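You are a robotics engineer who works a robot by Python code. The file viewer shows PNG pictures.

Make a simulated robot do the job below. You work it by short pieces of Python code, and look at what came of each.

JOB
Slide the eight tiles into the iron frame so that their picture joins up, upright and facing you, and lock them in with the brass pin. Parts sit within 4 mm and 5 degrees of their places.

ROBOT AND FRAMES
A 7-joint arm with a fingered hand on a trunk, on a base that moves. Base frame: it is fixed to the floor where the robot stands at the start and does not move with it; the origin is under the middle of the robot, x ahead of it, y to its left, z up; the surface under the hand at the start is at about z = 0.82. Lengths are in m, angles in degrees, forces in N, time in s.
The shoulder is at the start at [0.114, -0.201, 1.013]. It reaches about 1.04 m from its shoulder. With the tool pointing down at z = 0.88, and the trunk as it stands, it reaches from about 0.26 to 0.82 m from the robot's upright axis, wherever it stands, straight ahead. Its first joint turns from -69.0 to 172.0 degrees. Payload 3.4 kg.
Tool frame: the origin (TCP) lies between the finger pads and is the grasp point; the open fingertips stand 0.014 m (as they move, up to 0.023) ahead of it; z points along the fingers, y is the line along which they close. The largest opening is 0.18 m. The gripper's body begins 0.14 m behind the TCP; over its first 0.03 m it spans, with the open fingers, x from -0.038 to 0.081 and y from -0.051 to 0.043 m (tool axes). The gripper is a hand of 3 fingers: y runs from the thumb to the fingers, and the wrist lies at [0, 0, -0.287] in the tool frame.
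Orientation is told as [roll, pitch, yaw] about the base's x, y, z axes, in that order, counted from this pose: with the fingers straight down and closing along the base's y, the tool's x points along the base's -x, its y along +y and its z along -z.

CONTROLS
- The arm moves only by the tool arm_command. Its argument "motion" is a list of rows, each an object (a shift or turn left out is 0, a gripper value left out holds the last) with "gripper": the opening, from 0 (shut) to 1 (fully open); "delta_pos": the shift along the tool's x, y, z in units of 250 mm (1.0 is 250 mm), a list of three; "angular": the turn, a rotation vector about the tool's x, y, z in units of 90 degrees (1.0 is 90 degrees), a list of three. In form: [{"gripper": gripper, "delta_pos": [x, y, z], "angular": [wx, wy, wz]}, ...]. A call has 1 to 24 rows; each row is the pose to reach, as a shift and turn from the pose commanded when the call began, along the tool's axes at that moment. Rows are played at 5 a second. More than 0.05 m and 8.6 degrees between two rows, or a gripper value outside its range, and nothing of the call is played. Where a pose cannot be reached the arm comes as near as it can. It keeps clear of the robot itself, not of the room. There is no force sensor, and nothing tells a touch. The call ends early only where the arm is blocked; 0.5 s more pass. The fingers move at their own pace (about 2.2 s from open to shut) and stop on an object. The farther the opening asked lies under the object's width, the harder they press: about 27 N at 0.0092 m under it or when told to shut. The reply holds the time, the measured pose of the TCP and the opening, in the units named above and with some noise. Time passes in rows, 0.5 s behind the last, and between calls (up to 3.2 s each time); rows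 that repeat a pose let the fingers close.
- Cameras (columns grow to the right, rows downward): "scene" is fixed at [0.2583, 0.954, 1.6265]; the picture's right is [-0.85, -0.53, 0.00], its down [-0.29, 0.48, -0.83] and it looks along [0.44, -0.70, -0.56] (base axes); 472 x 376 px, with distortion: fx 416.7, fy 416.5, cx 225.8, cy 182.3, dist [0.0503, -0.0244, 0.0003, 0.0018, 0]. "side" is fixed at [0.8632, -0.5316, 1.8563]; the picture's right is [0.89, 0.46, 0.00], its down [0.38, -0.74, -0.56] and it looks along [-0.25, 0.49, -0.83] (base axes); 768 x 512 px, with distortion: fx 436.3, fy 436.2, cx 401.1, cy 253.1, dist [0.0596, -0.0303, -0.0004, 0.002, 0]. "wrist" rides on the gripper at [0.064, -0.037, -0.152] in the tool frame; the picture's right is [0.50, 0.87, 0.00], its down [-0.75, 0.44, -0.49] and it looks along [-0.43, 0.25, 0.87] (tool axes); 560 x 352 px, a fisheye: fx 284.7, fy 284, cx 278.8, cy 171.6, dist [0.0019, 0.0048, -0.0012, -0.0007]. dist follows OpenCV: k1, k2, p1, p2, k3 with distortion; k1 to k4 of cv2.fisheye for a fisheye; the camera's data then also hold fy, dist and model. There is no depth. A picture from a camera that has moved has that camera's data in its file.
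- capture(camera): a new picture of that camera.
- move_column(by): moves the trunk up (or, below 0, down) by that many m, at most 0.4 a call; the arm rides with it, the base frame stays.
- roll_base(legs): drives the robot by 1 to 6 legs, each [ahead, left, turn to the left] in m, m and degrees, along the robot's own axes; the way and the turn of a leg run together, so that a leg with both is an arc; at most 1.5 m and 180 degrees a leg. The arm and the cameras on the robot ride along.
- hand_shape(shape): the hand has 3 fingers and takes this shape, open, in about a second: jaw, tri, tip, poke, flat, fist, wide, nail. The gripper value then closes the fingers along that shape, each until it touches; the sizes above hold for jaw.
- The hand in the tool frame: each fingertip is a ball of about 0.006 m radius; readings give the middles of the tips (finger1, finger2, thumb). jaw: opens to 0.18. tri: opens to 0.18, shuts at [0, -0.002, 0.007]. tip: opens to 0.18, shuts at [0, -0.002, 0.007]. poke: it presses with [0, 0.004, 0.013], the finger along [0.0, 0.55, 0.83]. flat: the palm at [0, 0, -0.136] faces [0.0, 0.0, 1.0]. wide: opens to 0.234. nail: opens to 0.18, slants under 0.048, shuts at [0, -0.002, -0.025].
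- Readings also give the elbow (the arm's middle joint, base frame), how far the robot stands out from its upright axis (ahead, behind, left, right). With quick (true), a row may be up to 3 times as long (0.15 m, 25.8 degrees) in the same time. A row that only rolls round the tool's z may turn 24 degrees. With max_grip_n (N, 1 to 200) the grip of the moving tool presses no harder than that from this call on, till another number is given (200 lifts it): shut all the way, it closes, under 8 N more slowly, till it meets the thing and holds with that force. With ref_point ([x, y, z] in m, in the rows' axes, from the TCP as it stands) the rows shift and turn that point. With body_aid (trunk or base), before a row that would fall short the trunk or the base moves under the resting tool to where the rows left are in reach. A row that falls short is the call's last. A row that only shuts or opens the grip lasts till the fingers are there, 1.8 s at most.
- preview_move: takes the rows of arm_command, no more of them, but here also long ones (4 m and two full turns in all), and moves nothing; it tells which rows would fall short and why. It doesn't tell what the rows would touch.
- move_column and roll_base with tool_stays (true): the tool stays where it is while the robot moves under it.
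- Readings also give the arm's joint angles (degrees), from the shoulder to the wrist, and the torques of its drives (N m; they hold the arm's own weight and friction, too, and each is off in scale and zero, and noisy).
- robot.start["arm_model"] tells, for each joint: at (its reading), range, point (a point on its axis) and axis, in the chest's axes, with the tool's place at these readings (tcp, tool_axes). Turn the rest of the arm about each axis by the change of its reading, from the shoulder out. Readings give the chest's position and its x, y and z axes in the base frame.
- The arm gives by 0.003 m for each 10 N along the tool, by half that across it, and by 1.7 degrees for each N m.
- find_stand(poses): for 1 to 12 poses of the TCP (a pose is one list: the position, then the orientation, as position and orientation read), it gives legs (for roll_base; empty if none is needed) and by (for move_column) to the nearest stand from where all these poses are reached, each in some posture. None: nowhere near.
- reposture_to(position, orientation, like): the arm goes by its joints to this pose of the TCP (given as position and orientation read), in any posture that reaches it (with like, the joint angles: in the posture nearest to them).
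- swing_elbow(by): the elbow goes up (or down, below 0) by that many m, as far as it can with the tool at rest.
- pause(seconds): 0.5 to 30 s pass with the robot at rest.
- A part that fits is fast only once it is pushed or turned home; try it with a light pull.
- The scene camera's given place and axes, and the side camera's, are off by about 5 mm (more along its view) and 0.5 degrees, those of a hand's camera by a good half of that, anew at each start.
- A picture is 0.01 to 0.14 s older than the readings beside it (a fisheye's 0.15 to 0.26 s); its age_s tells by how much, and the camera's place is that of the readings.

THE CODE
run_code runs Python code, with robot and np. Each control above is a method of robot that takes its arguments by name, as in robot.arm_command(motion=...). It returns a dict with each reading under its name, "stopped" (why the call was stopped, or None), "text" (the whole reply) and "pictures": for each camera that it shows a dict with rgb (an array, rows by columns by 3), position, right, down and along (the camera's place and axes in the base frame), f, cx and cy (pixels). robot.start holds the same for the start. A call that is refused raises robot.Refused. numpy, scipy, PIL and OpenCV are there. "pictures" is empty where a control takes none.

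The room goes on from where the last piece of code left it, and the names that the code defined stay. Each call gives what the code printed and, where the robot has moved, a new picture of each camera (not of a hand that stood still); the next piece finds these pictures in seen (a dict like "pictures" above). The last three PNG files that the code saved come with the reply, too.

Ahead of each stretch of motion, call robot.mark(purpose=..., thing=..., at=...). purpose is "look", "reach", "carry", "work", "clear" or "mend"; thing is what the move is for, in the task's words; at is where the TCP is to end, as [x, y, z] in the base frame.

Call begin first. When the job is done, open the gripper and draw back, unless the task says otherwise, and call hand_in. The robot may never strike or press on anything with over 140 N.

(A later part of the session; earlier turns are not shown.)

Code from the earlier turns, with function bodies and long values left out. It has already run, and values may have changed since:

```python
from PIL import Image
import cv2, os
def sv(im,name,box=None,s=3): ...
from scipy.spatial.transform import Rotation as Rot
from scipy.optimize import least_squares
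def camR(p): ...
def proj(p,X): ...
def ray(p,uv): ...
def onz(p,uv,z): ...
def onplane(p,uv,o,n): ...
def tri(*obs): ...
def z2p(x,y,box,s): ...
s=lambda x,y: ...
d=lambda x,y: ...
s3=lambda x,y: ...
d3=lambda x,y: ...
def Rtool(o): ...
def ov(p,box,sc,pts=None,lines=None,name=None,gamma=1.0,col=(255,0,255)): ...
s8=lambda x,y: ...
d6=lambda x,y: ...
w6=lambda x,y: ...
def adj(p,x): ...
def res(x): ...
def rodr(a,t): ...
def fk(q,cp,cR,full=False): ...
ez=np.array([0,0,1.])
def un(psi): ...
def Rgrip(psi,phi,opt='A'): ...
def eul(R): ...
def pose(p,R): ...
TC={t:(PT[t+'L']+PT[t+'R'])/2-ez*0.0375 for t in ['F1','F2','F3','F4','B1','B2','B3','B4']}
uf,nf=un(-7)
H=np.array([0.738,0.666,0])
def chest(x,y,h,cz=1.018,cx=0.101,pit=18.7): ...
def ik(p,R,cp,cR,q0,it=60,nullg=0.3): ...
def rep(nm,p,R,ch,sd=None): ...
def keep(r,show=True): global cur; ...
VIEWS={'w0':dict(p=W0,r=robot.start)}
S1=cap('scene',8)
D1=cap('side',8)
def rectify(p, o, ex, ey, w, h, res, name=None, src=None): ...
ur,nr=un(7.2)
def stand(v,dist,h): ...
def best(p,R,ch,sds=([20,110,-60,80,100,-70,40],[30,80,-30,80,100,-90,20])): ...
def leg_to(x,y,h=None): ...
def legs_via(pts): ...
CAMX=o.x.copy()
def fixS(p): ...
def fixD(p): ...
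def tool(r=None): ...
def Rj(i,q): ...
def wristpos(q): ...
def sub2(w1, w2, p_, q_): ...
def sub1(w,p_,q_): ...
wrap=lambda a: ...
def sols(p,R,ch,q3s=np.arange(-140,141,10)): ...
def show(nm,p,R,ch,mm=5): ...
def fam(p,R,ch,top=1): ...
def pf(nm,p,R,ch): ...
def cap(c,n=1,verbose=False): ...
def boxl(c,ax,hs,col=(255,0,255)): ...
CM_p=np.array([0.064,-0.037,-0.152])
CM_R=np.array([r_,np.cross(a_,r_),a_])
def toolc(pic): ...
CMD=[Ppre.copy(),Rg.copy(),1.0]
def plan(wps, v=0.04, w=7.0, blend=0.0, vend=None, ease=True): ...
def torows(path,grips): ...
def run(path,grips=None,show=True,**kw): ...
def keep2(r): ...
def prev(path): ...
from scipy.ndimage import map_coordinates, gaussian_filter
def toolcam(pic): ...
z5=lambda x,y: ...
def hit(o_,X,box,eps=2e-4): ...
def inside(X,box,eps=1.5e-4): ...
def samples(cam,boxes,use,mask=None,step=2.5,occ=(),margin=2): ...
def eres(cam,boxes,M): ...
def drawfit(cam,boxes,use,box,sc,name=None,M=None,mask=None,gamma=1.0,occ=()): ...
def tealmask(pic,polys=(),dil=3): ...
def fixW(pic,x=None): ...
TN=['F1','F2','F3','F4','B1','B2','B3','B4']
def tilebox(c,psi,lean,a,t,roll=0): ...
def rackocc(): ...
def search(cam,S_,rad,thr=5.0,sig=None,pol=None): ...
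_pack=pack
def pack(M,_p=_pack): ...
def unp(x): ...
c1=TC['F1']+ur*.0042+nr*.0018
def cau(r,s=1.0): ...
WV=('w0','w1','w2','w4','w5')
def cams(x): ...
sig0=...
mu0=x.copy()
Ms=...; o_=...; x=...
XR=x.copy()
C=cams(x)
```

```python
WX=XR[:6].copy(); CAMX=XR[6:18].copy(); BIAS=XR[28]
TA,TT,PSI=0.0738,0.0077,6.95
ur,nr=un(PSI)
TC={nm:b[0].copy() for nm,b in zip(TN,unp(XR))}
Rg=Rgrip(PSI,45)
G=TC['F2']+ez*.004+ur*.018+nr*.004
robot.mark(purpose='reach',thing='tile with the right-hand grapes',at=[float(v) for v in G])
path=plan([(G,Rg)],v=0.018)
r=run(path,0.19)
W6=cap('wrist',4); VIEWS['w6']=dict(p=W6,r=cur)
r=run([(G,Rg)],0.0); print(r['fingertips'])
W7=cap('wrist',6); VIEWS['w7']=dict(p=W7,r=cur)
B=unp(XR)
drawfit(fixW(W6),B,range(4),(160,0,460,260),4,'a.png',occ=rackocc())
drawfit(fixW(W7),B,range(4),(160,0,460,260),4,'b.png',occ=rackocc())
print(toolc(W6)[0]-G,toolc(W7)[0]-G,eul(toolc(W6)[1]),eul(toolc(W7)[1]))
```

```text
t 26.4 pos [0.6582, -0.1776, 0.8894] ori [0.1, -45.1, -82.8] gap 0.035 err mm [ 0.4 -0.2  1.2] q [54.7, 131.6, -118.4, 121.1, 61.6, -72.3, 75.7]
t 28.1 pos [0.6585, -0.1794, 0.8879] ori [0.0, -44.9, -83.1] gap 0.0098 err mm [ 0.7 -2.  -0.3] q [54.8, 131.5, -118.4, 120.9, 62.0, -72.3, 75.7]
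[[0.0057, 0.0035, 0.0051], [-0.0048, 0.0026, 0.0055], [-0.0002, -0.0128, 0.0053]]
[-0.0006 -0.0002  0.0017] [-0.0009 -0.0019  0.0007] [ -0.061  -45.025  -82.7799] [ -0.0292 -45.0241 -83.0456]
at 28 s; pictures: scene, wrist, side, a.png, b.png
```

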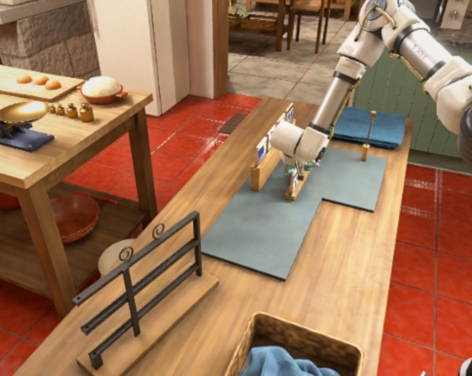

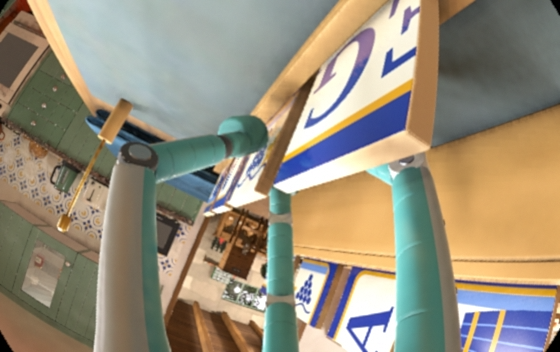

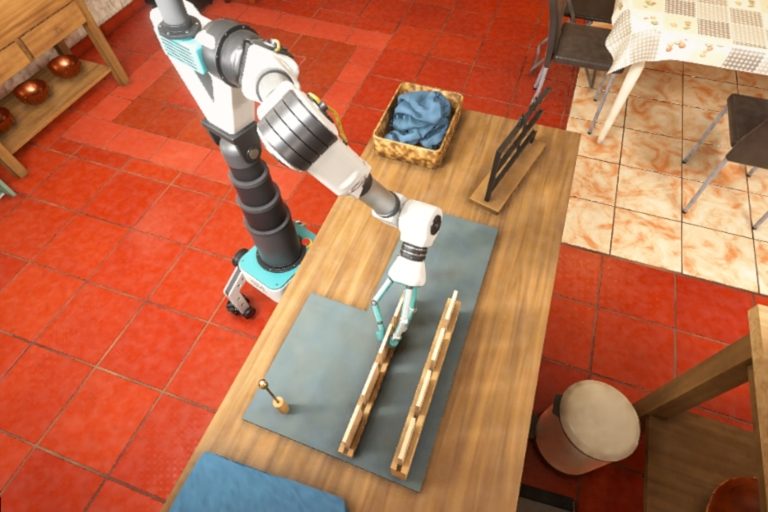

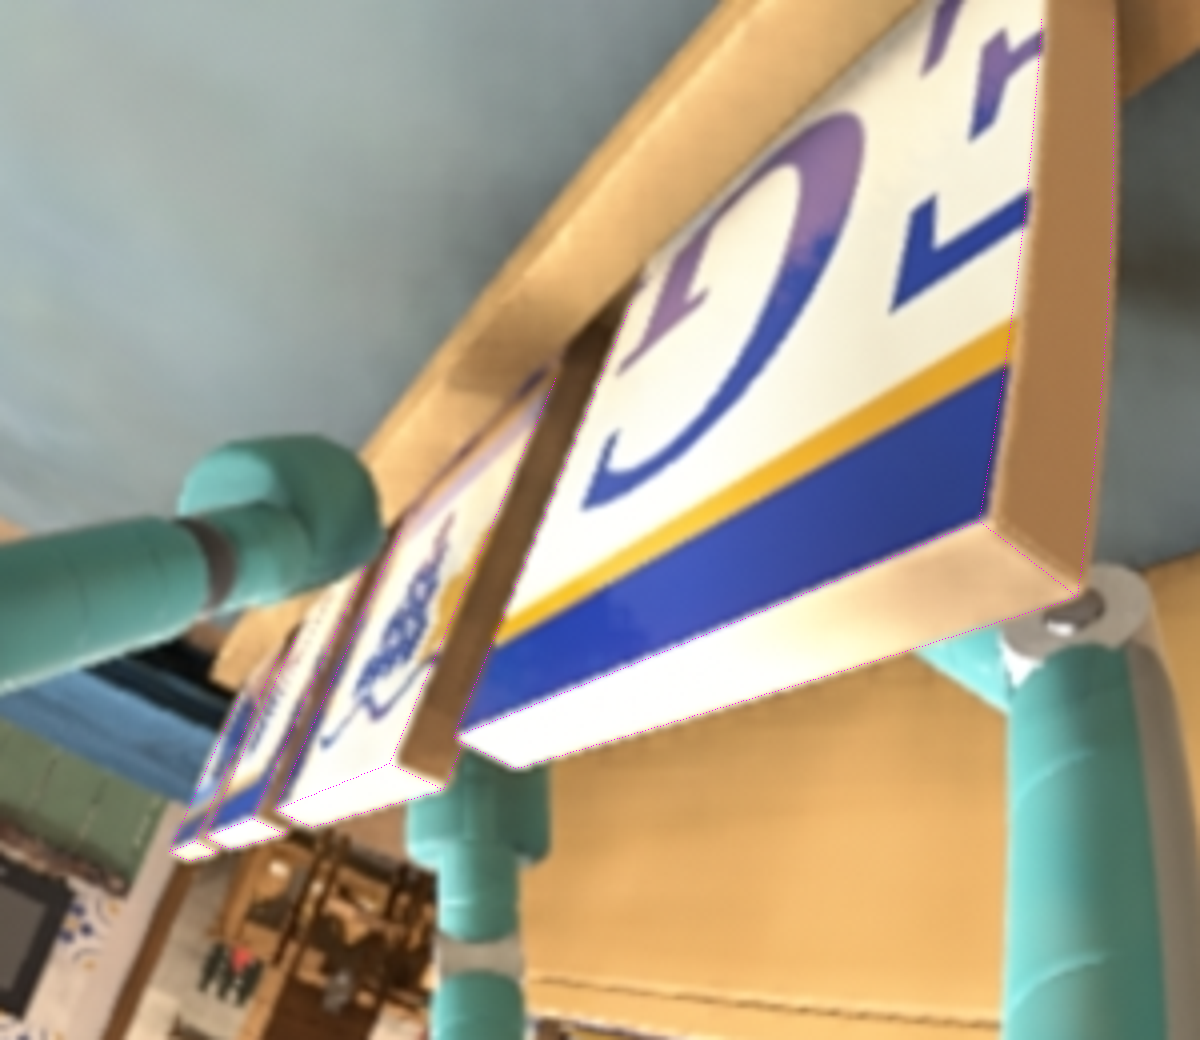

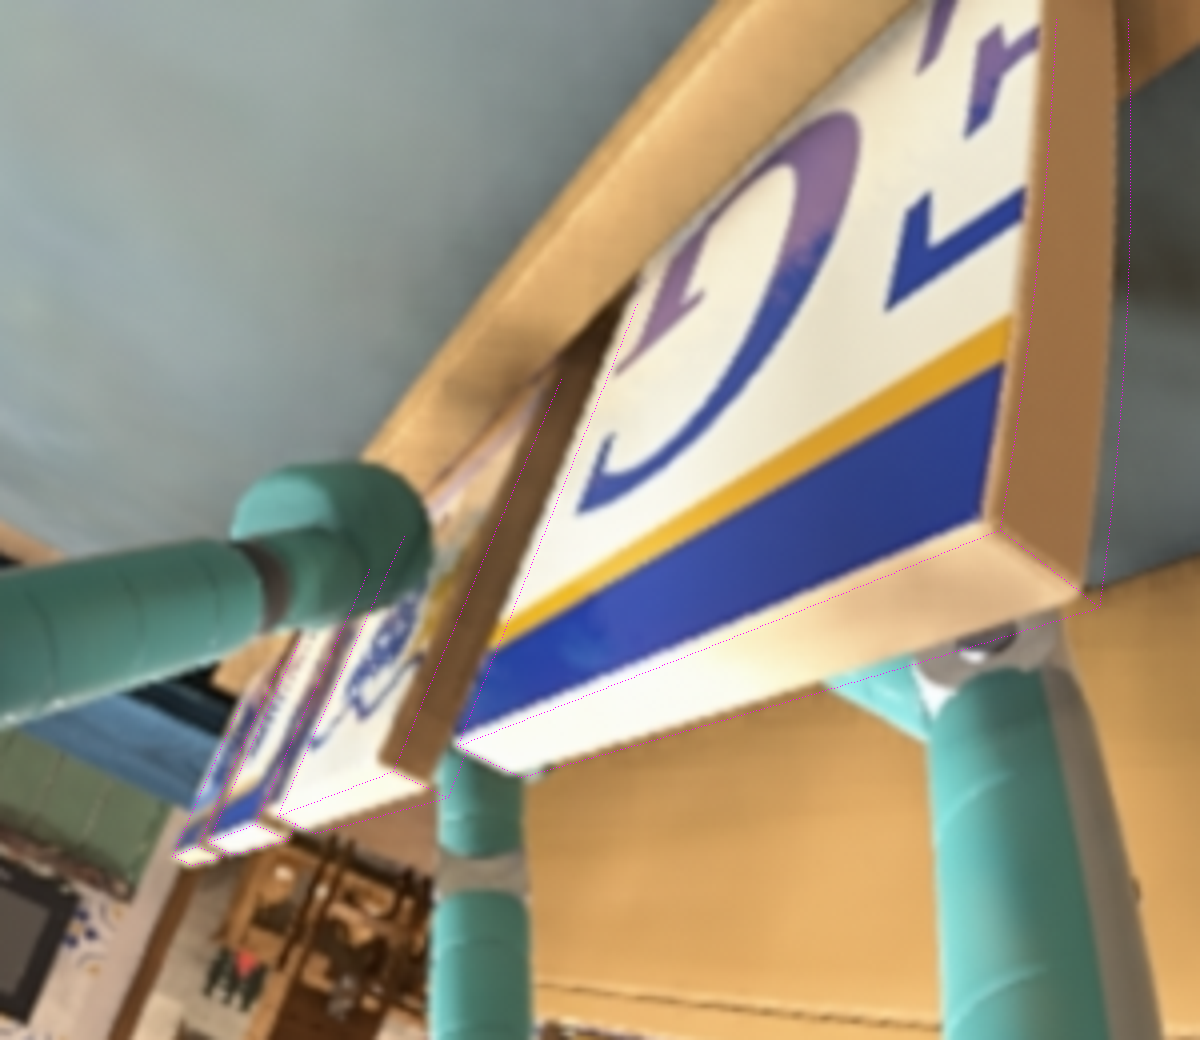

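```python
def chnow(): return (np.array(cur['chest position']),np.array(cur['chest axes']).T)
def simpath(path,ch,q,nullg=0.0,every=3,pr=True):
    q=np.array(q,float); worst=999
    for i,(p,R) in enumerate(path):
        q,e,m,el=ik(p,R,*ch,q,it=14,nullg=nullg); worst=min(worst,m if e<0.002 else -1)
        if pr and(i%every==0 or i==len(path)-1): print('  ',np.round(p,3),np.round(q),'m%.0f e%.4f'%(m,e),np.round(el,2))
    return q,worst
carry=G+ez*.135+ur*.11-nr*.005
path=plan([(G+ez*.015,Rg,.008),(G+ez*.085,Rg,.03),(G+ez*.115+ur*.03,Rg,.035),(carry,Rg,.035)])
qc,_=simpath(path,chnow(),cur['joint angles']); prev(path)
Rf=Rgrip(-7,45)
for v in(0.75,0.85):
    sd=stand(v,.30,81.6); print(sd); dB=np.r_[np.array(sd[:2])-cur['robot x, y, heading'][:2],0]
    c_=(chnow()[0]+dB,chnow()[1]); pc=carry+dB
    pp=[(pc+(H+uf*.12+ez*.93-pc)*s_,Rgrip(7-14*s_,45)) for s_ in np.linspace(0,1,7)]+[(H+uf*a+ez*.925,Rf) for a in(.08,.04,0)]
    simpath(pp,c_,qc)
```

```text
[ 0.658 -0.177  0.891] [  55.  131. -118.  120.   63.  -73.   75.] m16 e0.0000 [ 0.47 -0.12  1.39]
   [ 0.658 -0.177  0.942] [  52.  137. -111.  124.   66.  -76.   70.] m10 e0.0000 [ 0.45 -0.13  1.42]
   [ 0.651 -0.131  1.007] [ 49. 141. -97. 129.  74. -84.  69.] m6 e0.0000 [ 0.43 -0.13  1.45]
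   [ 0.64  -0.069  1.023] [ 48. 137. -88. 132.  81. -92.  74.] m10 e0.0000 [ 0.45 -0.11  1.44]
preview: every row is in reach
fingertips at the last pose, as now bent (base frame): [[0.643, -0.069, 1.015], [0.643, -0.076, 1.022], [0.628, -0.075, 1.019]]
(np.float64(-0.083), np.float64(0.745), 81.6)
   [0.569 0.555 1.023] [ 48. 137. -88. 132.  81. -92.  74.] m10 e0.0000 [0.38 0.51 1.44]
   [0.661 0.67  0.977] [  46.  113.  -77.  104.   87. -101.   75.] m14 e0.0000 [0.48 0.61 1.35]
   [0.753 0.785 0.93 ] [  49.   82.  -66.   59.   75. -112.   62.] m3 e0.0000 [0.51 0.75 1.22]
   [0.738 0.666 0.925] [ 38. 100. -74.  76.  89. -97.  66.] m18 e0.0000 [0.5  0.67 1.3 ]
(np.float64(-0.095), np.float64(0.845), 81.6)
   [0.557 0.655 1.023] [ 48. 137. -88. 132.  81. -92.  74.] m10 e0.0000 [0.37 0.61 1.44]
   [0.655 0.72  0.977] [ 47. 117. -83. 105.  86. -96.  72.] m19 e0.0000 [0.45 0.68 1.37]
   [0.753 0.785 0.93 ] [  47.   94.  -77.   66.   83. -102.   61.] m13 e0.0000 [0.5  0.79 1.27]
   [0.738 0.666 0.925] [ 42. 106. -89.  76.  91. -87.  59.] m28 e0.0000 [0.48 0.73 1.32]
at 28 s; pictures: scene, wrist, side
```

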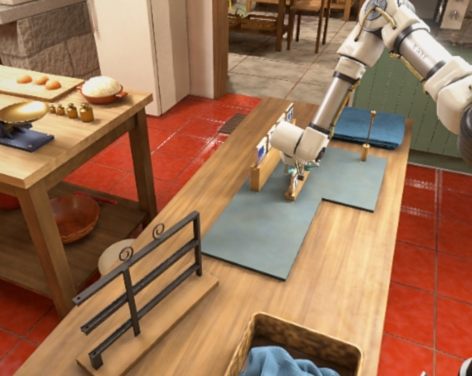

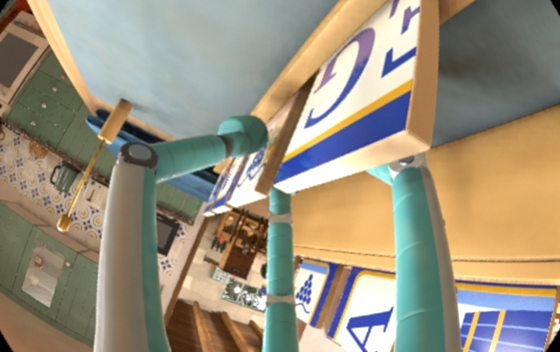

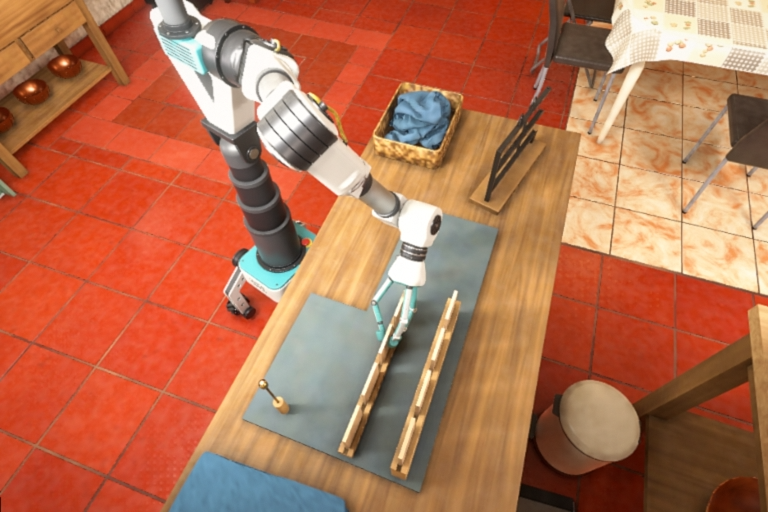

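```python
HOLE=np.array([0.738,0.666,0])
robot.mark(purpose='carry',thing='tile with the right-hand grapes',at=[0.74,0.68,0.925])
carry=G+ez*.11+ur*.11-nr*.002
path=plan([(G+ez*.014-nr*.001,Rg,.008),(G+ez*.083-nr*.002,Rg,.03),(G+ez*.102+ur*.025-nr*.002,Rg,.035),(carry,Rg,.035)])
r=run(path); print(r['fingertips'])
W8=cap('wrist',8); VIEWS['w8']=dict(p=W8,r=cur)
def camT(pic):
    q=toolcam(pic); return adj(q,WX)
def heldbox(h,A0,c0):
    # h: 6 params (shift in tool frame, rotvec in tool frame)
    return (c0+h[:3],A0@Rot.from_rotvec(h[3:6]).as_matrix().T,np.array([TA/2,TT/2,TA/2]))
A0=np.array([ur,nr,ez])@Rg; c0=Rg.T@(TC['F2']-G-ez*.001); print(c0)
drawfit(camT(W8),[heldbox(np.array([0,-.001,0,0,0,0.]),A0,c0)],[0],(180,50,380,250),6,'a.png')
```

```text
t 30.5 pos [0.6415, -0.0663, 0.997] ori [0.0, -44.9, -83.1] gap 0.0103 err mm [-1.   2.1 -1.2] q [49.0, 135.0, -91.3, 131.9, 78.0, -90.1, 76.0]
[[0.0044, 0.0038, 0.0056], [-0.0032, 0.0035, 0.0063], [-0.0003, -0.012, 0.0049]]
[-0.0092 -0.004   0.0163]
at 31 s; pictures: scene, wrist, side, a.png
```

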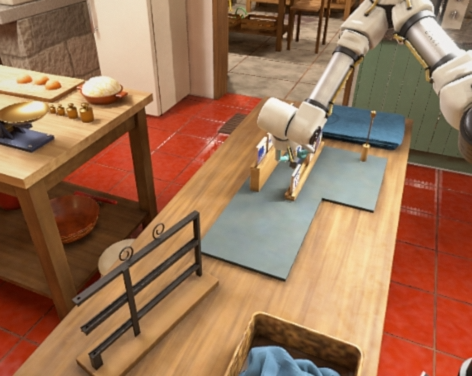

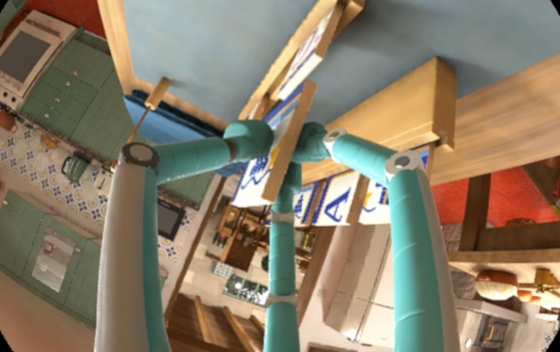

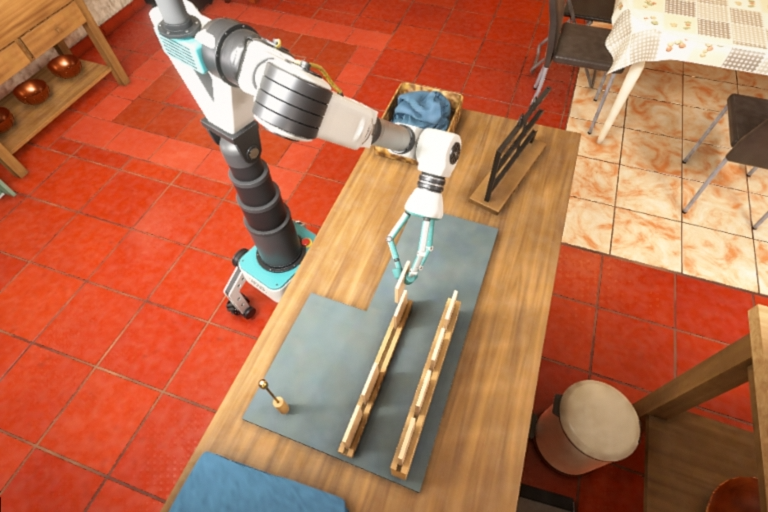

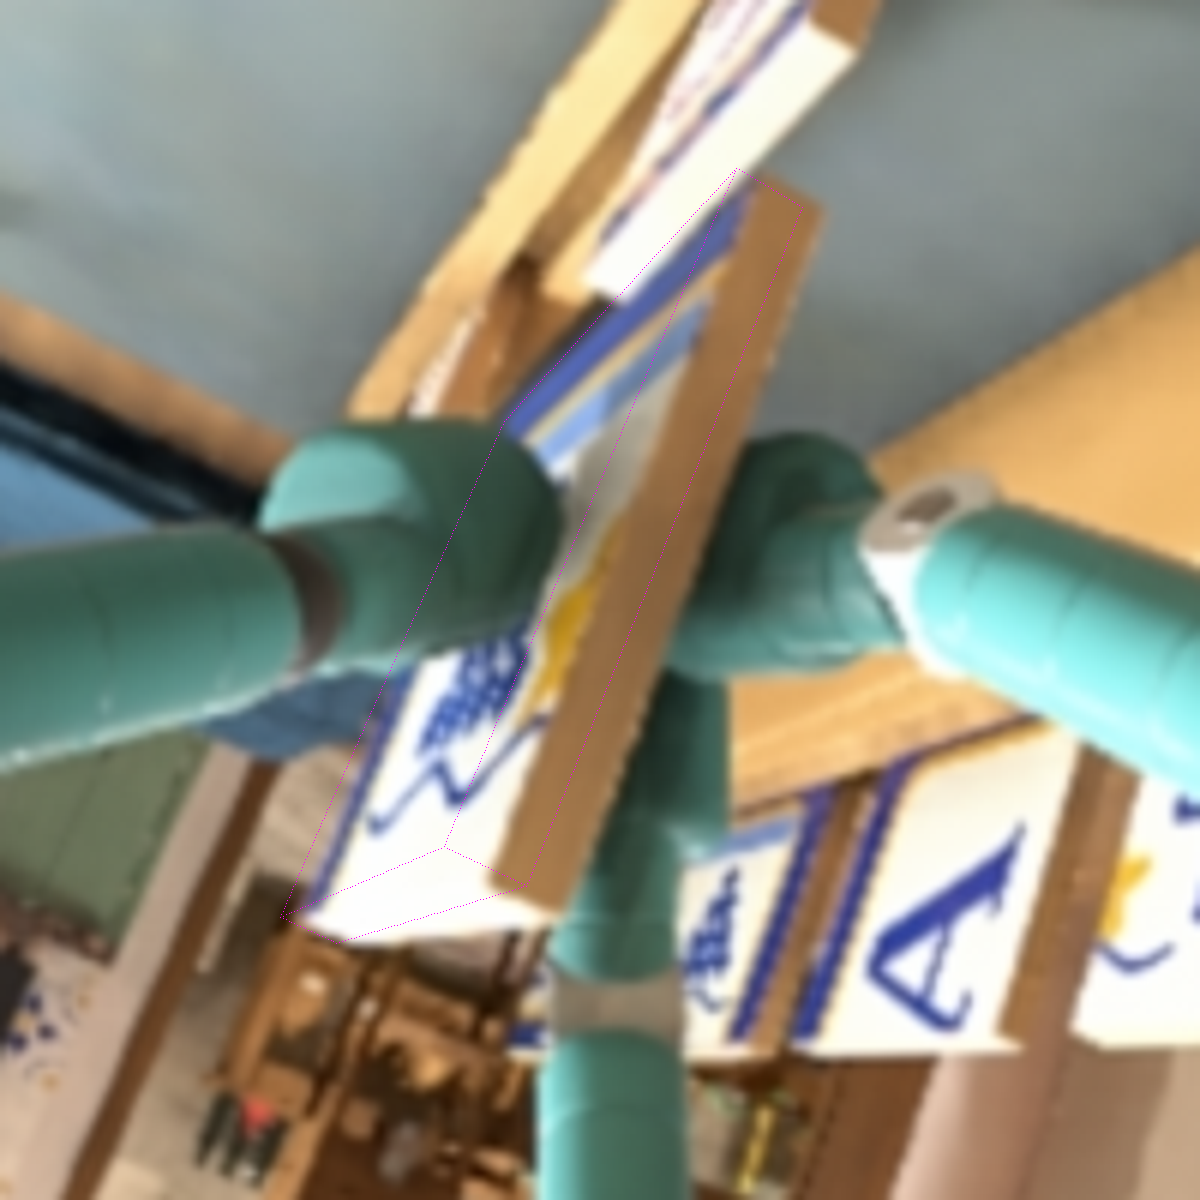

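```python
z6=lambda x,y:z2p(x,y,(180,50),6)
def corner(b,l): return b[0]+(np.array(l)*b[2])@b[1]
cs=[((1,-1,-1),z6(755,172)),((1,1,-1),z6(824,208)),((1,-1,1),z6(488,880)),((1,1,1),z6(557,915)),((-1,-1,1),z6(303,915)),((-1,1,1),z6(365,943))]
ct=camT(W8)
o_=least_squares(lambda h:np.concatenate([proj(ct,corner(heldbox(h,A0,c0),l))[0]-uv for l,uv in cs]+[h[3:]/0.1]),np.zeros(6)); print(o_.x[:3]*1000,np.degrees(o_.x[3:]),np.round(o_.fun,1))
PO_G=[[(92,352),(100,200),(115,145),(160,142),(228,136),(232,162),(158,185),(168,352)],[(392,352),(388,180),(328,160),(322,128),(350,126),(420,152),(445,220),(462,352)],[(266,352),(272,208),(298,208),(298,352)]]
def fitheld(pic,h0,A0,c0,rads=(2.5,1.5,1.2),name=None,occ=(),extra=None,sg=(.004,.004,.004,.1,.1,.1)):
    ct=camT(pic); m=tealmask(pic,PO_G,2); h=np.array(h0,float)
    if extra is not None: m=m|extra
    # keep the trailing face edge that borders the fingers
    m2=tealmask(pic,PO_G,1); m2[:]=False
    th=np.zeros(m.shape,np.uint8); cv2.fillPoly(th,[np.array([(215,125),(240,115),(268,118),(277,135),(272,155),(240,168),(215,170)],np.int32)],1); m2|=th>0
    if extra is not None: m2|=extra
    for rad in rads:
        M=pack(search(ct,samples(ct,[heldbox(h,A0,c0)],[0],m2,step=1.5,occ=occ),rad,8))
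        o_=least_squares(lambda x:np.r_[cau((eres(ct,[heldbox(x,A0,c0)],M)+BIAS*M['c'])*M['w']/0.3),(x-h0)/np.array(sg)],h,x_scale=[.001]*3+[.02]*3); h=o_.x
    cov=np.linalg.inv(o_.jac.T@o_.jac)
    b=heldbox(h,A0,c0); rr=eres(ct,[b],M)+BIAS*M['c']
    print('held n',len(rr),'med',np.round(np.median(np.abs(rr)),2),'shift',np.round(h[:3]*1000,2),'rot',np.round(np.degrees(h[3:]),2),'sd',np.round(np.sqrt(np.diag(cov))*np.r_[[1000]*3,[57.3]*3],2))
    if name: drawfit(ct,[b],[0],(200,60,360,230),7,name,M,m2)
    return h,b
h,HB=fitheld(W8,o_.x,A0,c0,name='a.png')
def tileR(b,R): 
    A=b[1]@R.T  # rows u,n,z in world
    return 'psi %.2f roll(lead down+) %.2f lean %.2f'%(np.degrees(np.arctan2(-A[0,0],A[0,1])),np.degrees(np.arcsin(A[0,2])),np.degrees(np.arcsin(A[1,2])))
print(tileR(HB,Rg),HB[0])
```

```text
[ 1.1549  1.1054 -0.9946] [ 1.9496  1.9532 -0.8822] [ 0.2 -0.1 -0.2  0.2 -1.1 -0.1  1.1  0.   0.5  0.3 -0.5 -0.4  0.3  0.3 -0.2]
held n 257 med 0.22 shift [ 1.49  0.79 -2.4 ] rot [ 2.24  1.82 -0.49] sd [0.13 0.05 0.21 0.06 0.08 0.05]
psi 5.68 roll(lead down+) 1.80 lean -1.95 [-0.0077 -0.0032  0.0139]
at 31 s; pictures: a.png
```

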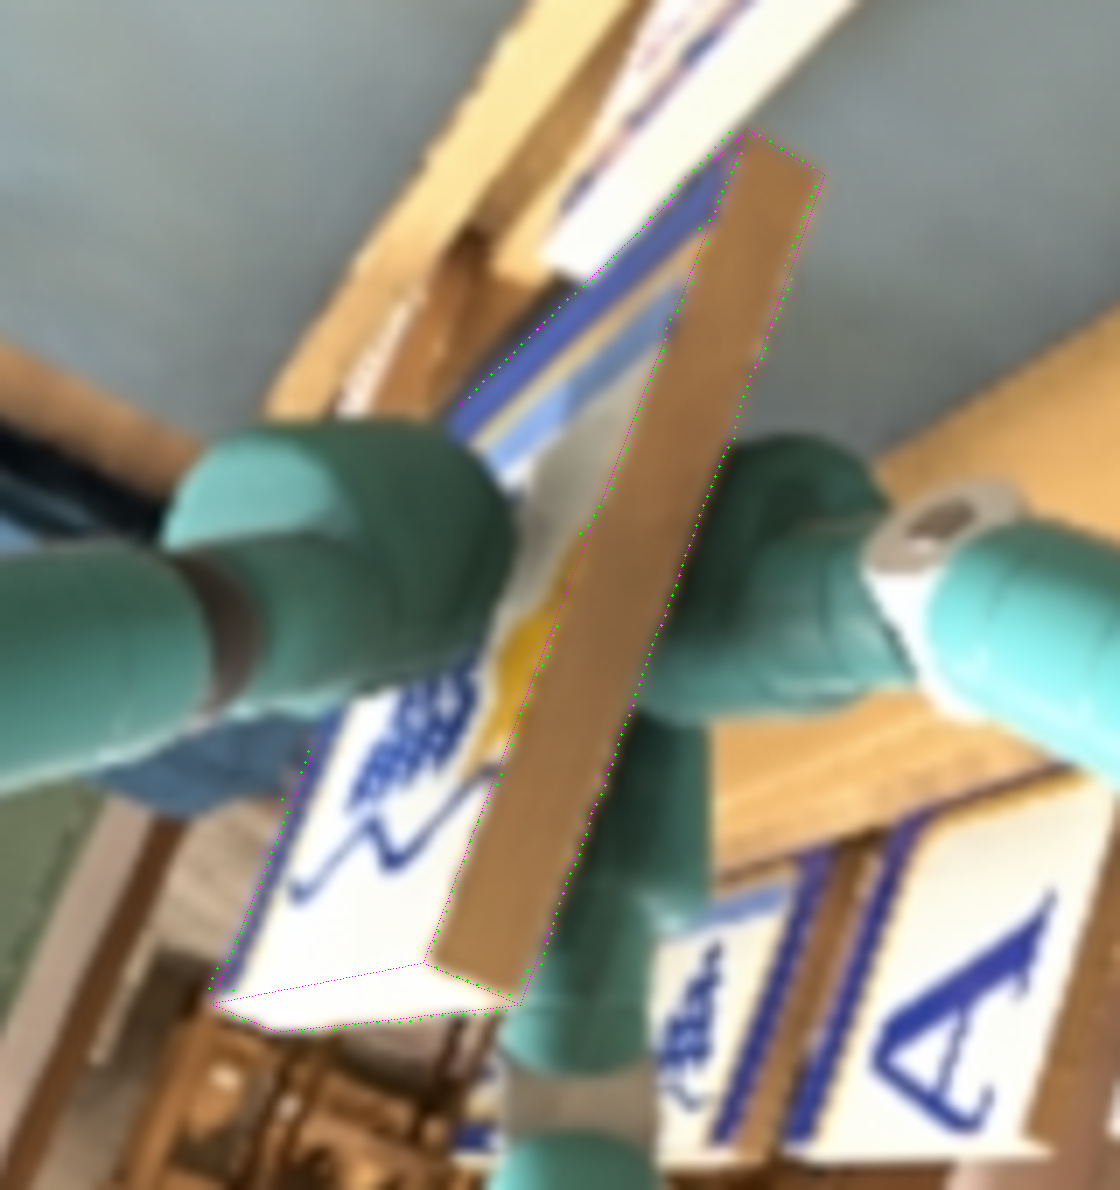

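```python
def drive(v,dist=.30,h=None):
    sd=stand(v,dist,h); b0=np.array(cur['robot x, y, heading'])
    r=keep(robot.roll_base(legs=legs_via([sd])),False)
    b1=np.array(r['robot x, y, heading'])
    # carry the commanded pose along with the base
    Rz=Rot.from_euler('z',b1[2]-b0[2],degrees=True).as_matrix()
    CMD[0]=np.r_[b1[:2],0]+Rz@(CMD[0]-np.r_[b0[:2],0]); CMD[1]=Rz@CMD[1]
    print('base',b1,'wanted',sd,r['stopped']); keep2(r); return r
robot.mark(purpose='carry',thing='tile with the right-hand grapes',at=[0.74,0.68,0.925])
r=drive(0.86)
W9=cap('wrist',8); VIEWS['w9']=dict(p=W9,r=cur); S9=cap('scene',6)
print(toolc(W9)[0]-CMD[0],eul(toolc(W9)[1]),eul(CMD[1]))
h9,HB=fitheld(W9,h,A0,c0,name='a.png')
sv(W9,'b.png',(330,0,560,230),5)
```

```text
base [-0.0901  0.8582 80.4   ] wanted (np.float64(-0.096), np.float64(0.855), None) None
t 34.7 pos [0.5615, 0.6591, 0.9966] ori [-0.1, -44.9, -83.8] gap 0.0103 err mm [ 0.9  4.7 -1.6] q [49.0, 135.0, -91.3, 131.7, 78.0, -90.0, 75.9]
[ 0.0016  0.0053 -0.0007] [ -0.1673 -44.9259 -83.7796] [  0.   -45.   -84.25]
held n 246 med 0.14 shift [ 1.11  0.93 -2.  ] rot [ 2.15  1.89 -0.57] sd [0.14 0.05 0.23 0.06 0.09 0.05]
at 35 s; pictures: scene, wrist, side, a.png, b.png
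```

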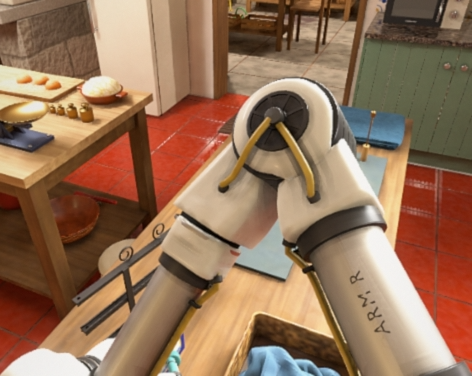

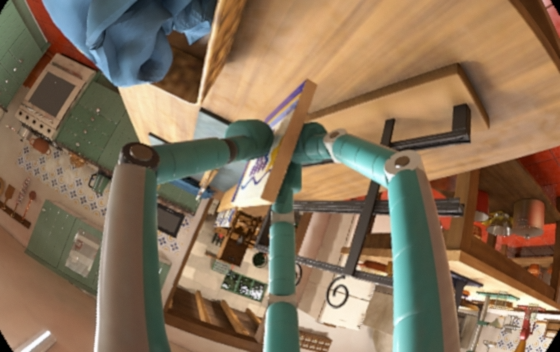

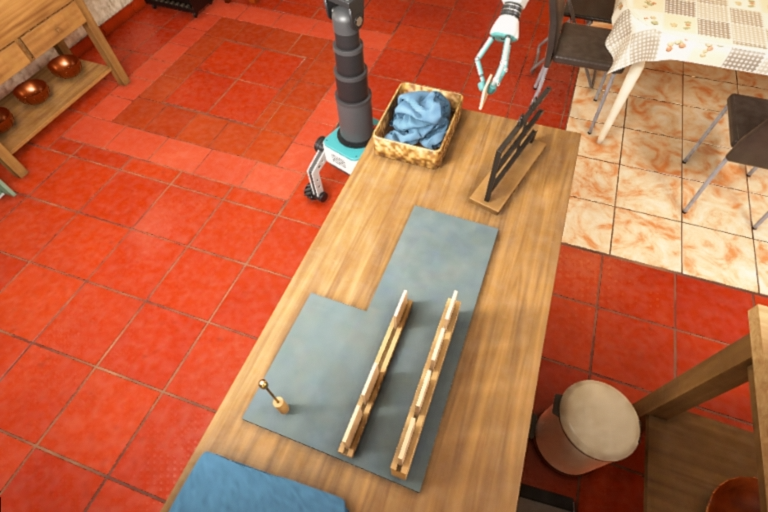

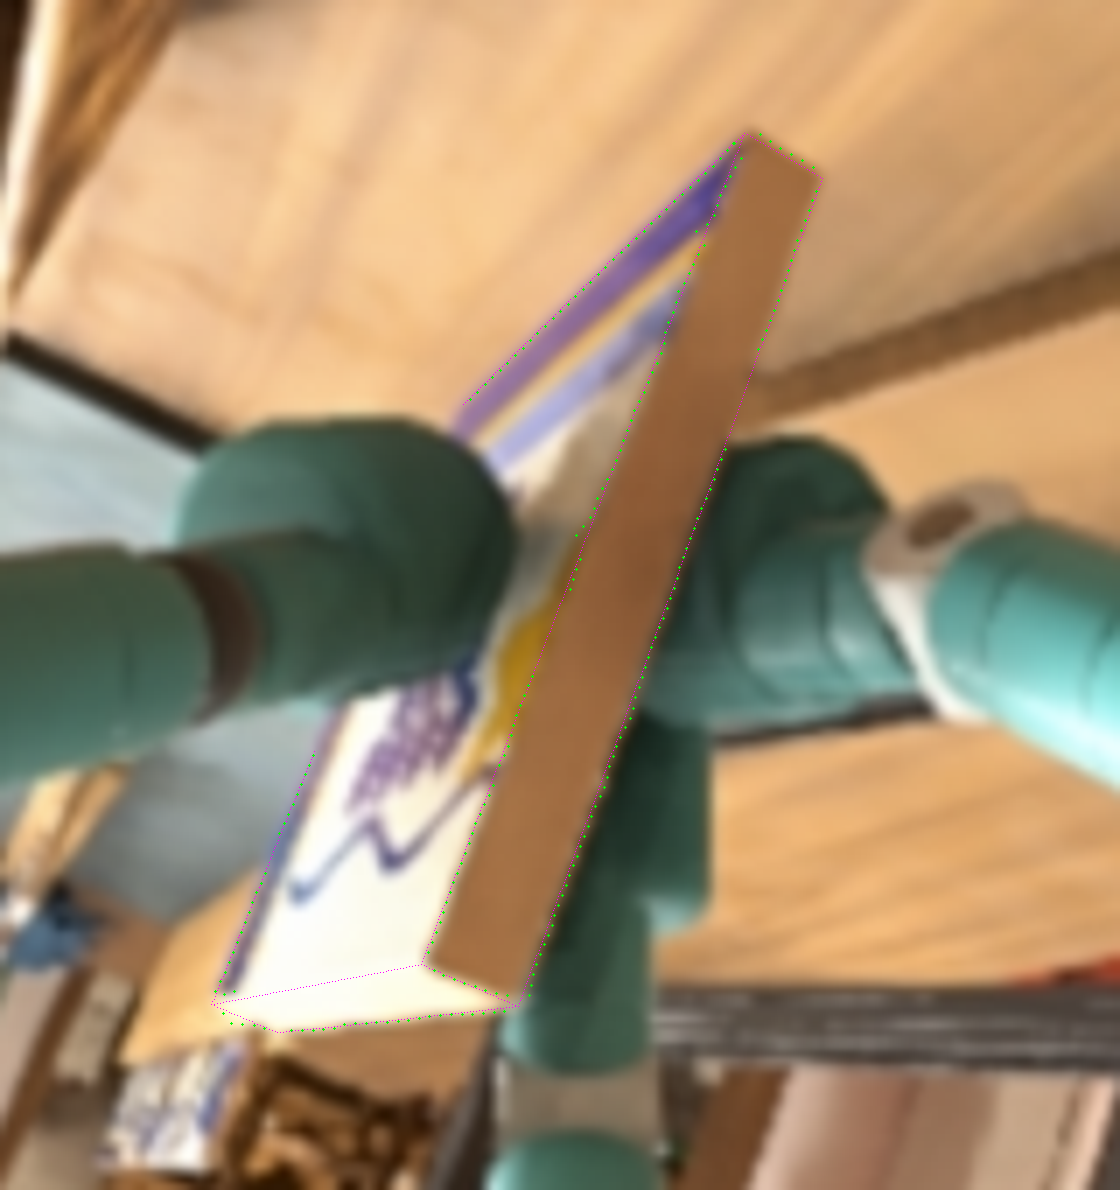

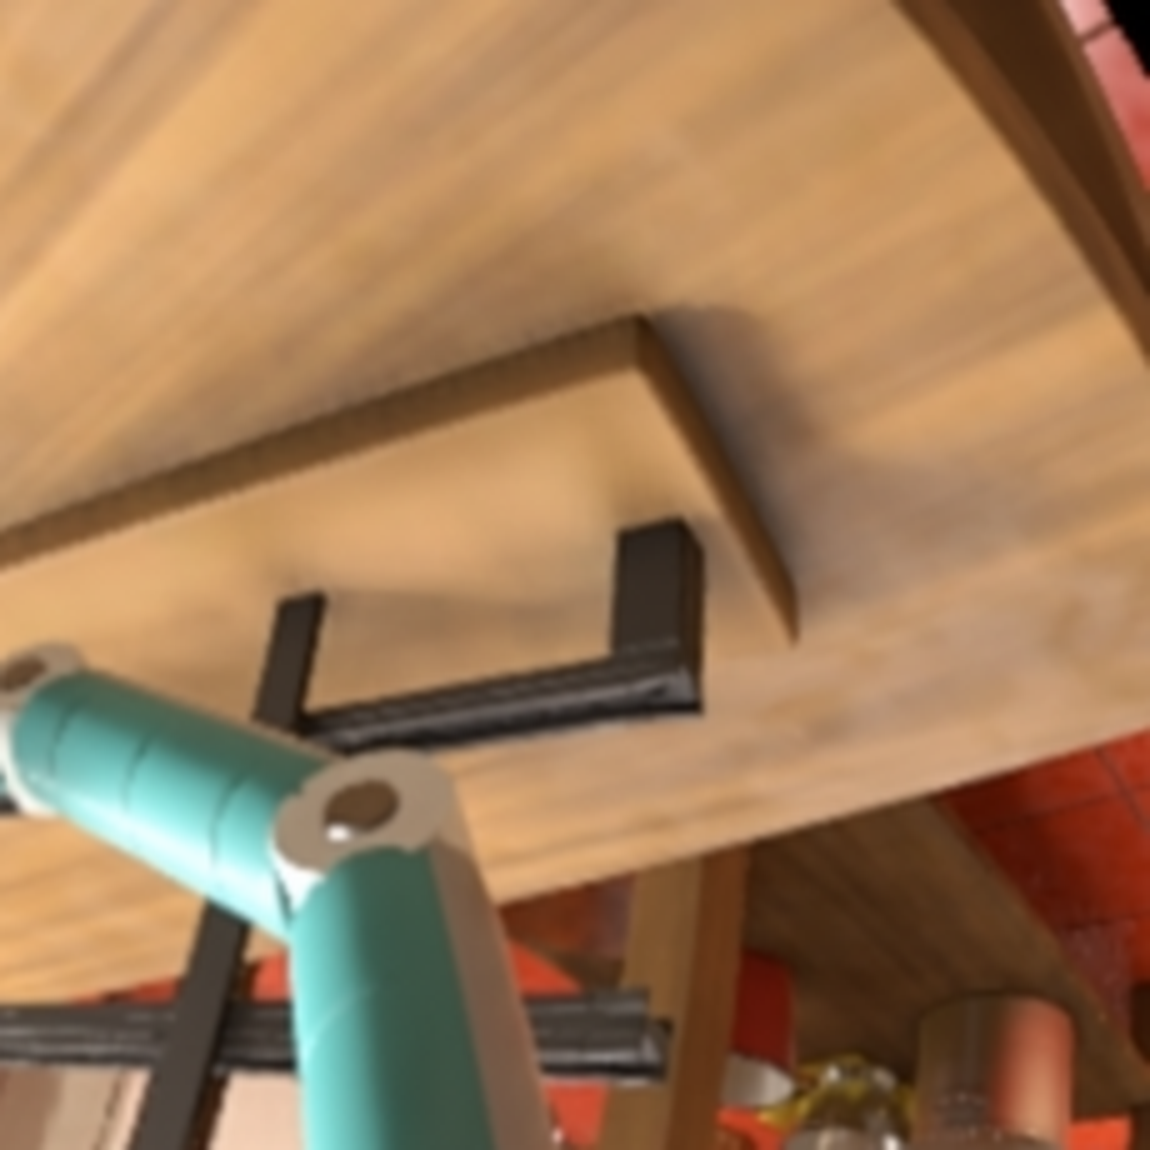

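```python
def meas(pic=None):
    p1,R1=tool()
    if pic is None: return p1,R1
    p2,R2=toolc(pic); return (p1+p2)/2, R1@Rot.from_rotvec(Rot.from_matrix(R1.T@R2).as_rotvec()/2).as_matrix()
pm,Rm=meas(W9); CMD[0]=pm+np.array([0,0,0.0007]); CMD[1]=Rgrip(eul(Rm)[2]+90+0.1,45); print(CMD[0],eul(CMD[1]))
W9f=fixW(W9)
ov(W9,(330,80,500,330),6,name='a.png',gamma=0.6)
z5b=lambda x,y:z2p(x,y,(330,0),5)
print('board top corner',onz(W9f,[z5b(637,365),z5b(797,640)],0.839),'bottom',onz(W9f,[z5b(640,317)],0.825))
print('leg foot',onz(W9f,[z5b(620,533),z5b(682,517),z5b(704,555),z5b(280,601),z5b(324,593)],0.839))
print('table edge',onz(W9f,[z5b(915,35),z5b(1140,350)],0.825))
```

```text
[0.5618 0.6594 0.9978] [  0.     -45.     -83.6898]
board top corner [[0.6889 0.6937 0.839 ]
 [0.7853 0.6841 0.839 ]] bottom [[0.6889 0.6946 0.825 ]]
leg foot [[0.732  0.6623 0.839 ]
 [0.7334 0.6786 0.839 ]
 [0.7472 0.6769 0.839 ]
 [0.7157 0.5664 0.839 ]
 [0.7184 0.5799 0.839 ]]
table edge [[0.6571 0.7776 0.825 ]
 [0.7431 0.7908 0.825 ]]
at 35 s; pictures: a.png
```

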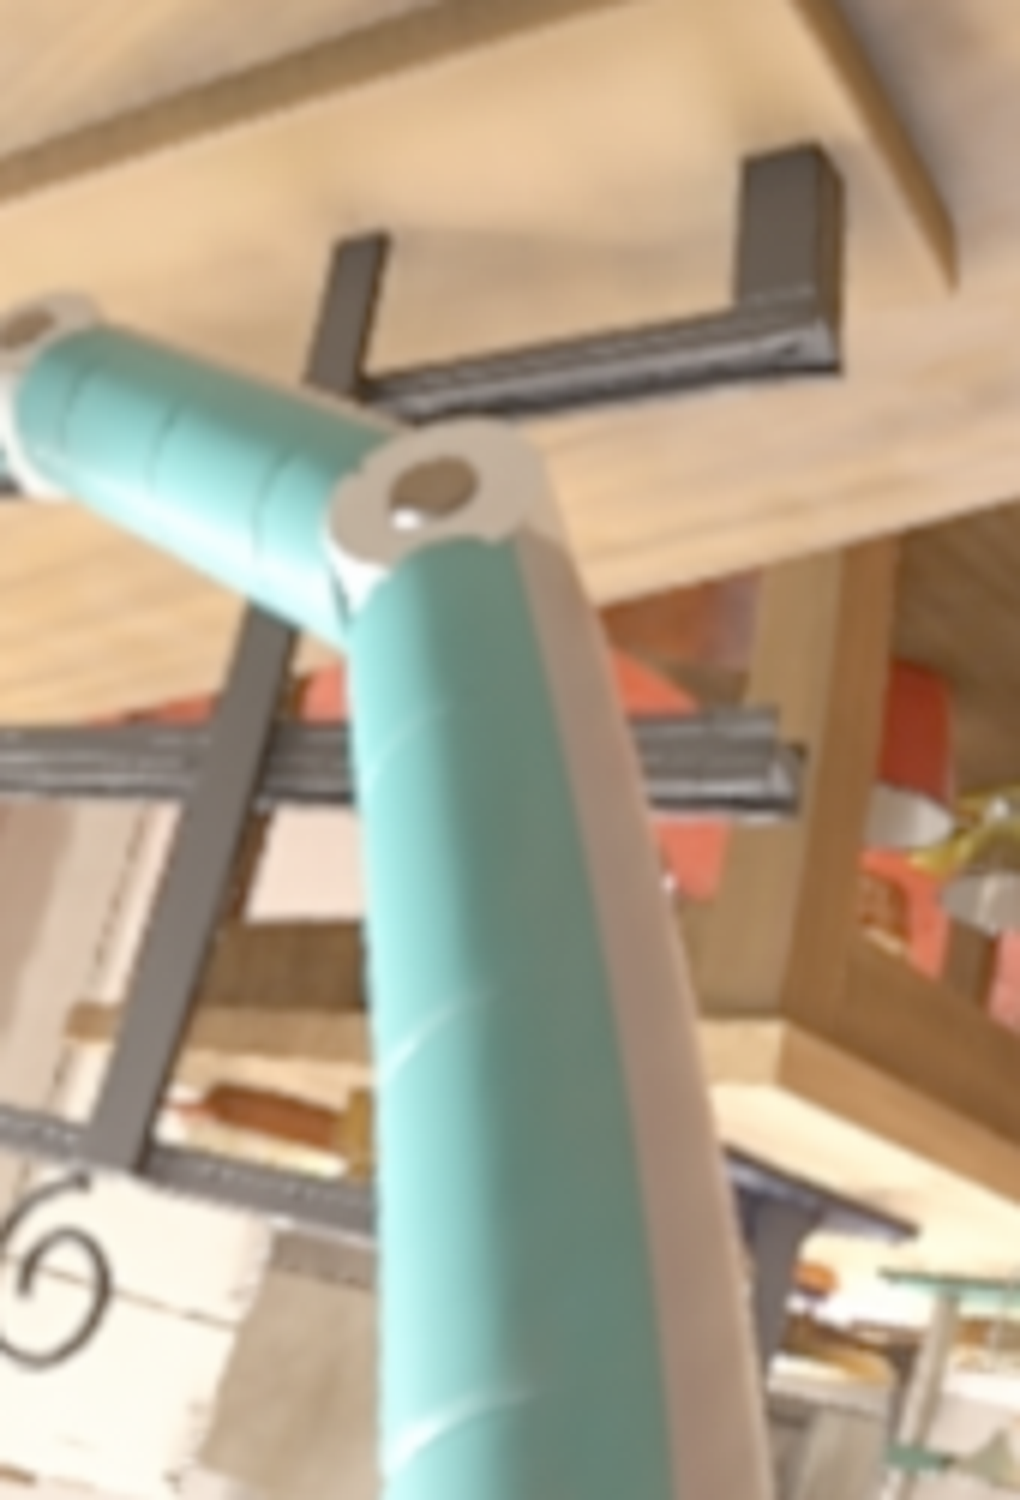

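```python
END=np.array([0.740,0.678,0]); Rf=Rgrip(-7,45)
def camat(p,R,pic=W9):
    q=dict(pic); q['position']=p+R@CM_p; q['right'],q['down'],q['along']=CM_R@R.T; return adj(q,np.r_[R@WX[:3],R@WX[3:]])
A=ov(W9,(100,0,460,330),4); f4=lambda uv:((uv-np.array([100,0])+.5)*4-.5)
cands=[(.10,-.04,.96),(.10,0,.96),(.085,0,.925),(.065,0,.925),(.10,-.02,.985),(.09,-.03,.925)]
cols=[(255,0,0),(0,255,0),(0,0,255),(255,255,0),(255,0,255),(0,255,255)]
for (a,b,z),col in zip(cands,cols):
    c=camat(END+uf*a+nf*(b+.003)+ez*z,Rf)
    for zz in(.84,.882,.961,1.04):
        q=f4(proj(c,END+ez*zz)[0]); cv2.circle(A,(int(q[0]),int(q[1])),12 if zz>.85 else 5,col,2)
Image.fromarray(A).save('a.png')
```

```text
at 35 s; pictures: a.png
```

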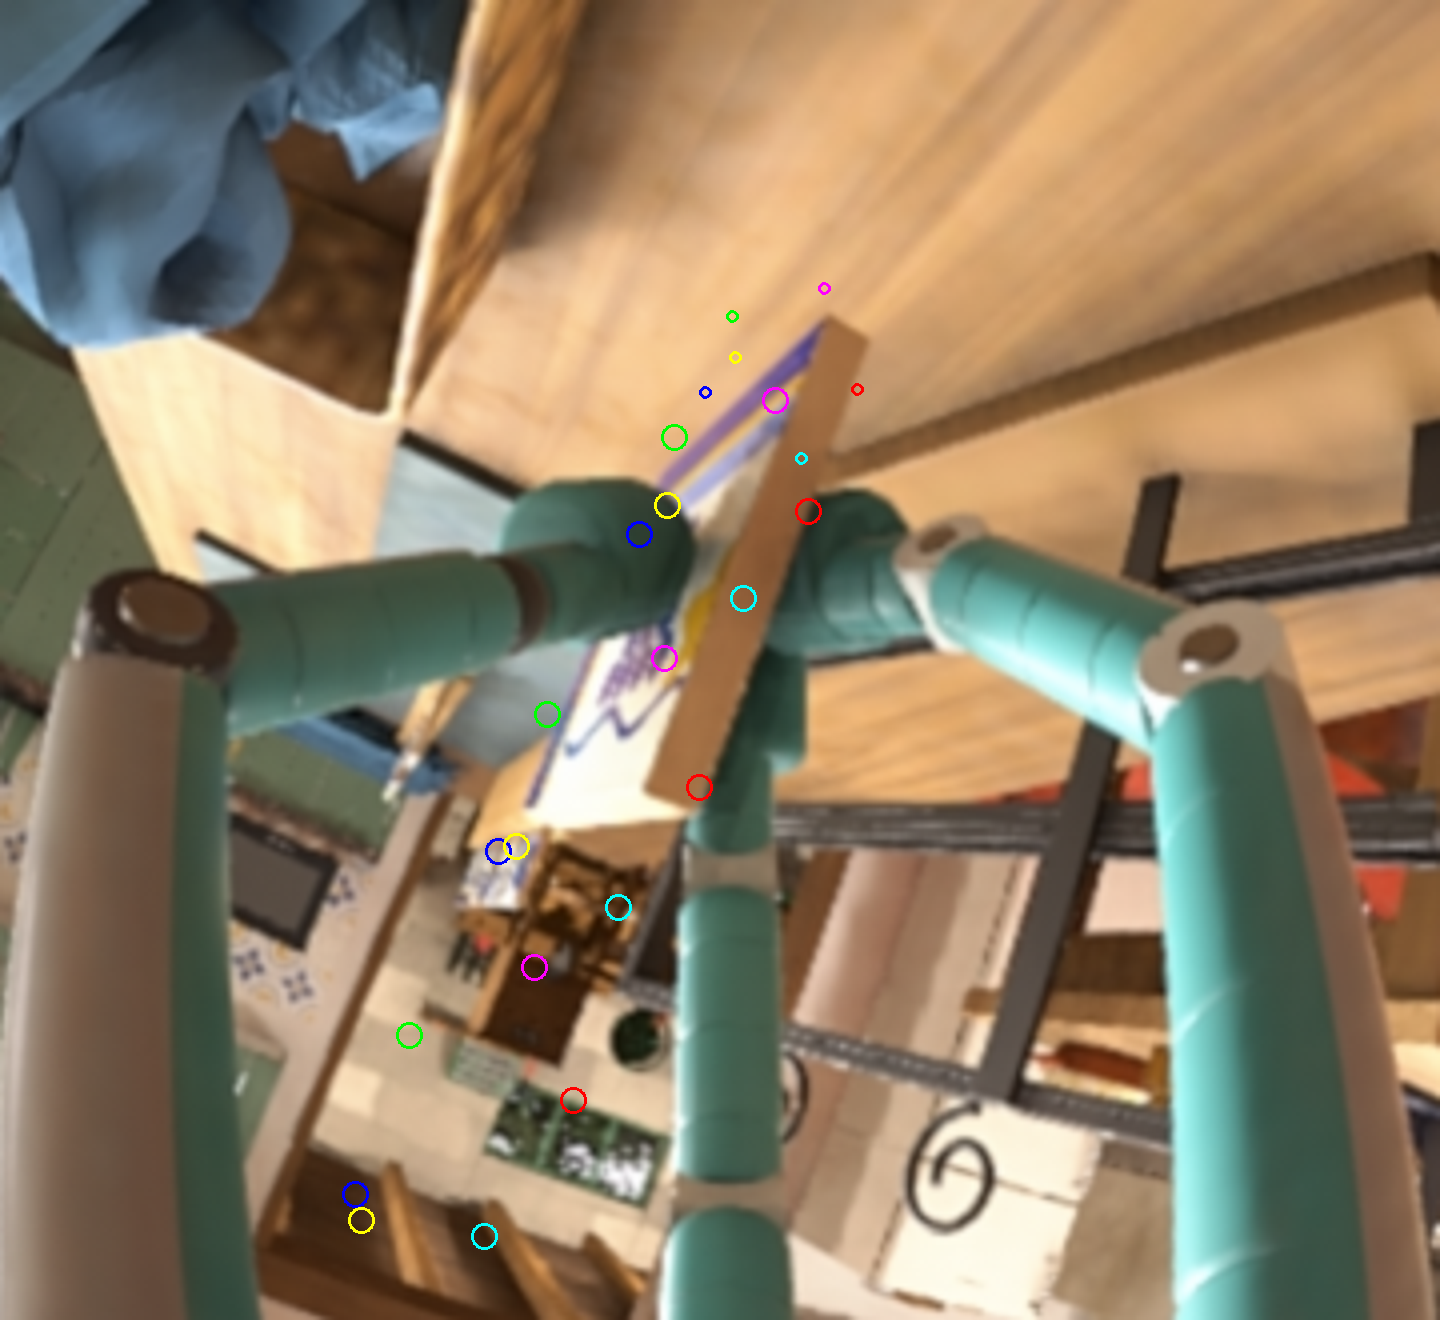

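```python
def bez(ps,Ra,Rb,n=12):
    ps=[np.array(p,float) for p in ps]; out=[]
    for t in np.linspace(0,1,n+1)[1:]:
        q=ps
        while len(q)>1: q=[a*(1-t)+b*t for a,b in zip(q[:-1],q[1:])]
        out.append((q[0],Ra@Rot.from_rotvec(Rot.from_matrix(Ra.T@Rb).as_rotvec()*t).as_matrix()))
    return out
def Rfor(HB,psi,roll=0.0):
    # tool rotation that makes the held tile square in a frame of yaw psi
    u,n=un(psi); Aw=np.array([u,n,ez])@Rot.from_rotvec(n*np.radians(roll)).as_matrix().T
    return Aw.T@HB[1]
Rs=Rfor(HB,-7); print(eul(Rs),tileR(HB,Rs))
P1=END+uf*.095+nf*.010+ez*.962
path=plan(bez([CMD[0],END+uf*.11-nf*.13+ez*.985,P1],CMD[1],Rs),v=0.03)
simpath(path,chnow(),cur['joint angles']); 
r=run(path)
W10=cap('wrist',10); VIEWS['w10']=dict(p=W10,r=cur); S10=cap('scene',6)
h10,HB10=fitheld(W10,h9,A0,c0)
ov(W10,(170,50,330,300),6,name='a.png',gamma=0.7)
```

```text
[  2.7884 -46.8763 -97.8896] psi -7.00 roll(lead down+) -0.00 lean 0.00
   [0.567 0.67  0.997] [ 49. 132. -90. 130.  79. -91.  76.] m14 e0.0000 [0.39 0.63 1.43]
   [0.612 0.736 0.988] [ 48. 120. -82. 117.  85. -99.  78.] m16 e0.0000 [0.44 0.67 1.38]
   [0.681 0.773 0.976] [  47.  109.  -78.   97.   85. -103.   73.] m12 e0.0000 [0.48 0.72 1.34]
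   [0.754 0.773 0.963] [  46.   99.  -76.   74.   81. -103.   62.] m12 e0.0000 [0.49 0.77 1.29]
   [0.762 0.771 0.962] [  46.   97.  -76.   71.   81. -103.   61.] m12 e0.0000 [0.5  0.78 1.28]
t 38.4 pos [0.7623, 0.7695, 0.9624] ori [3.1, -46.8, -98.0] gap 0.0103 err mm [ 0.8 -1.6  0.4] q [44.7, 99.5, -75.2, 73.8, 81.9, -102.3, 62.4]
held n 229 med 0.18 shift [ 1.11  1.08 -1.49] rot [ 2.48  3.1  -0.58] sd [0.18 0.06 0.28 0.07 0.09 0.05]
at 38 s; pictures: scene, wrist, side, a.png
```

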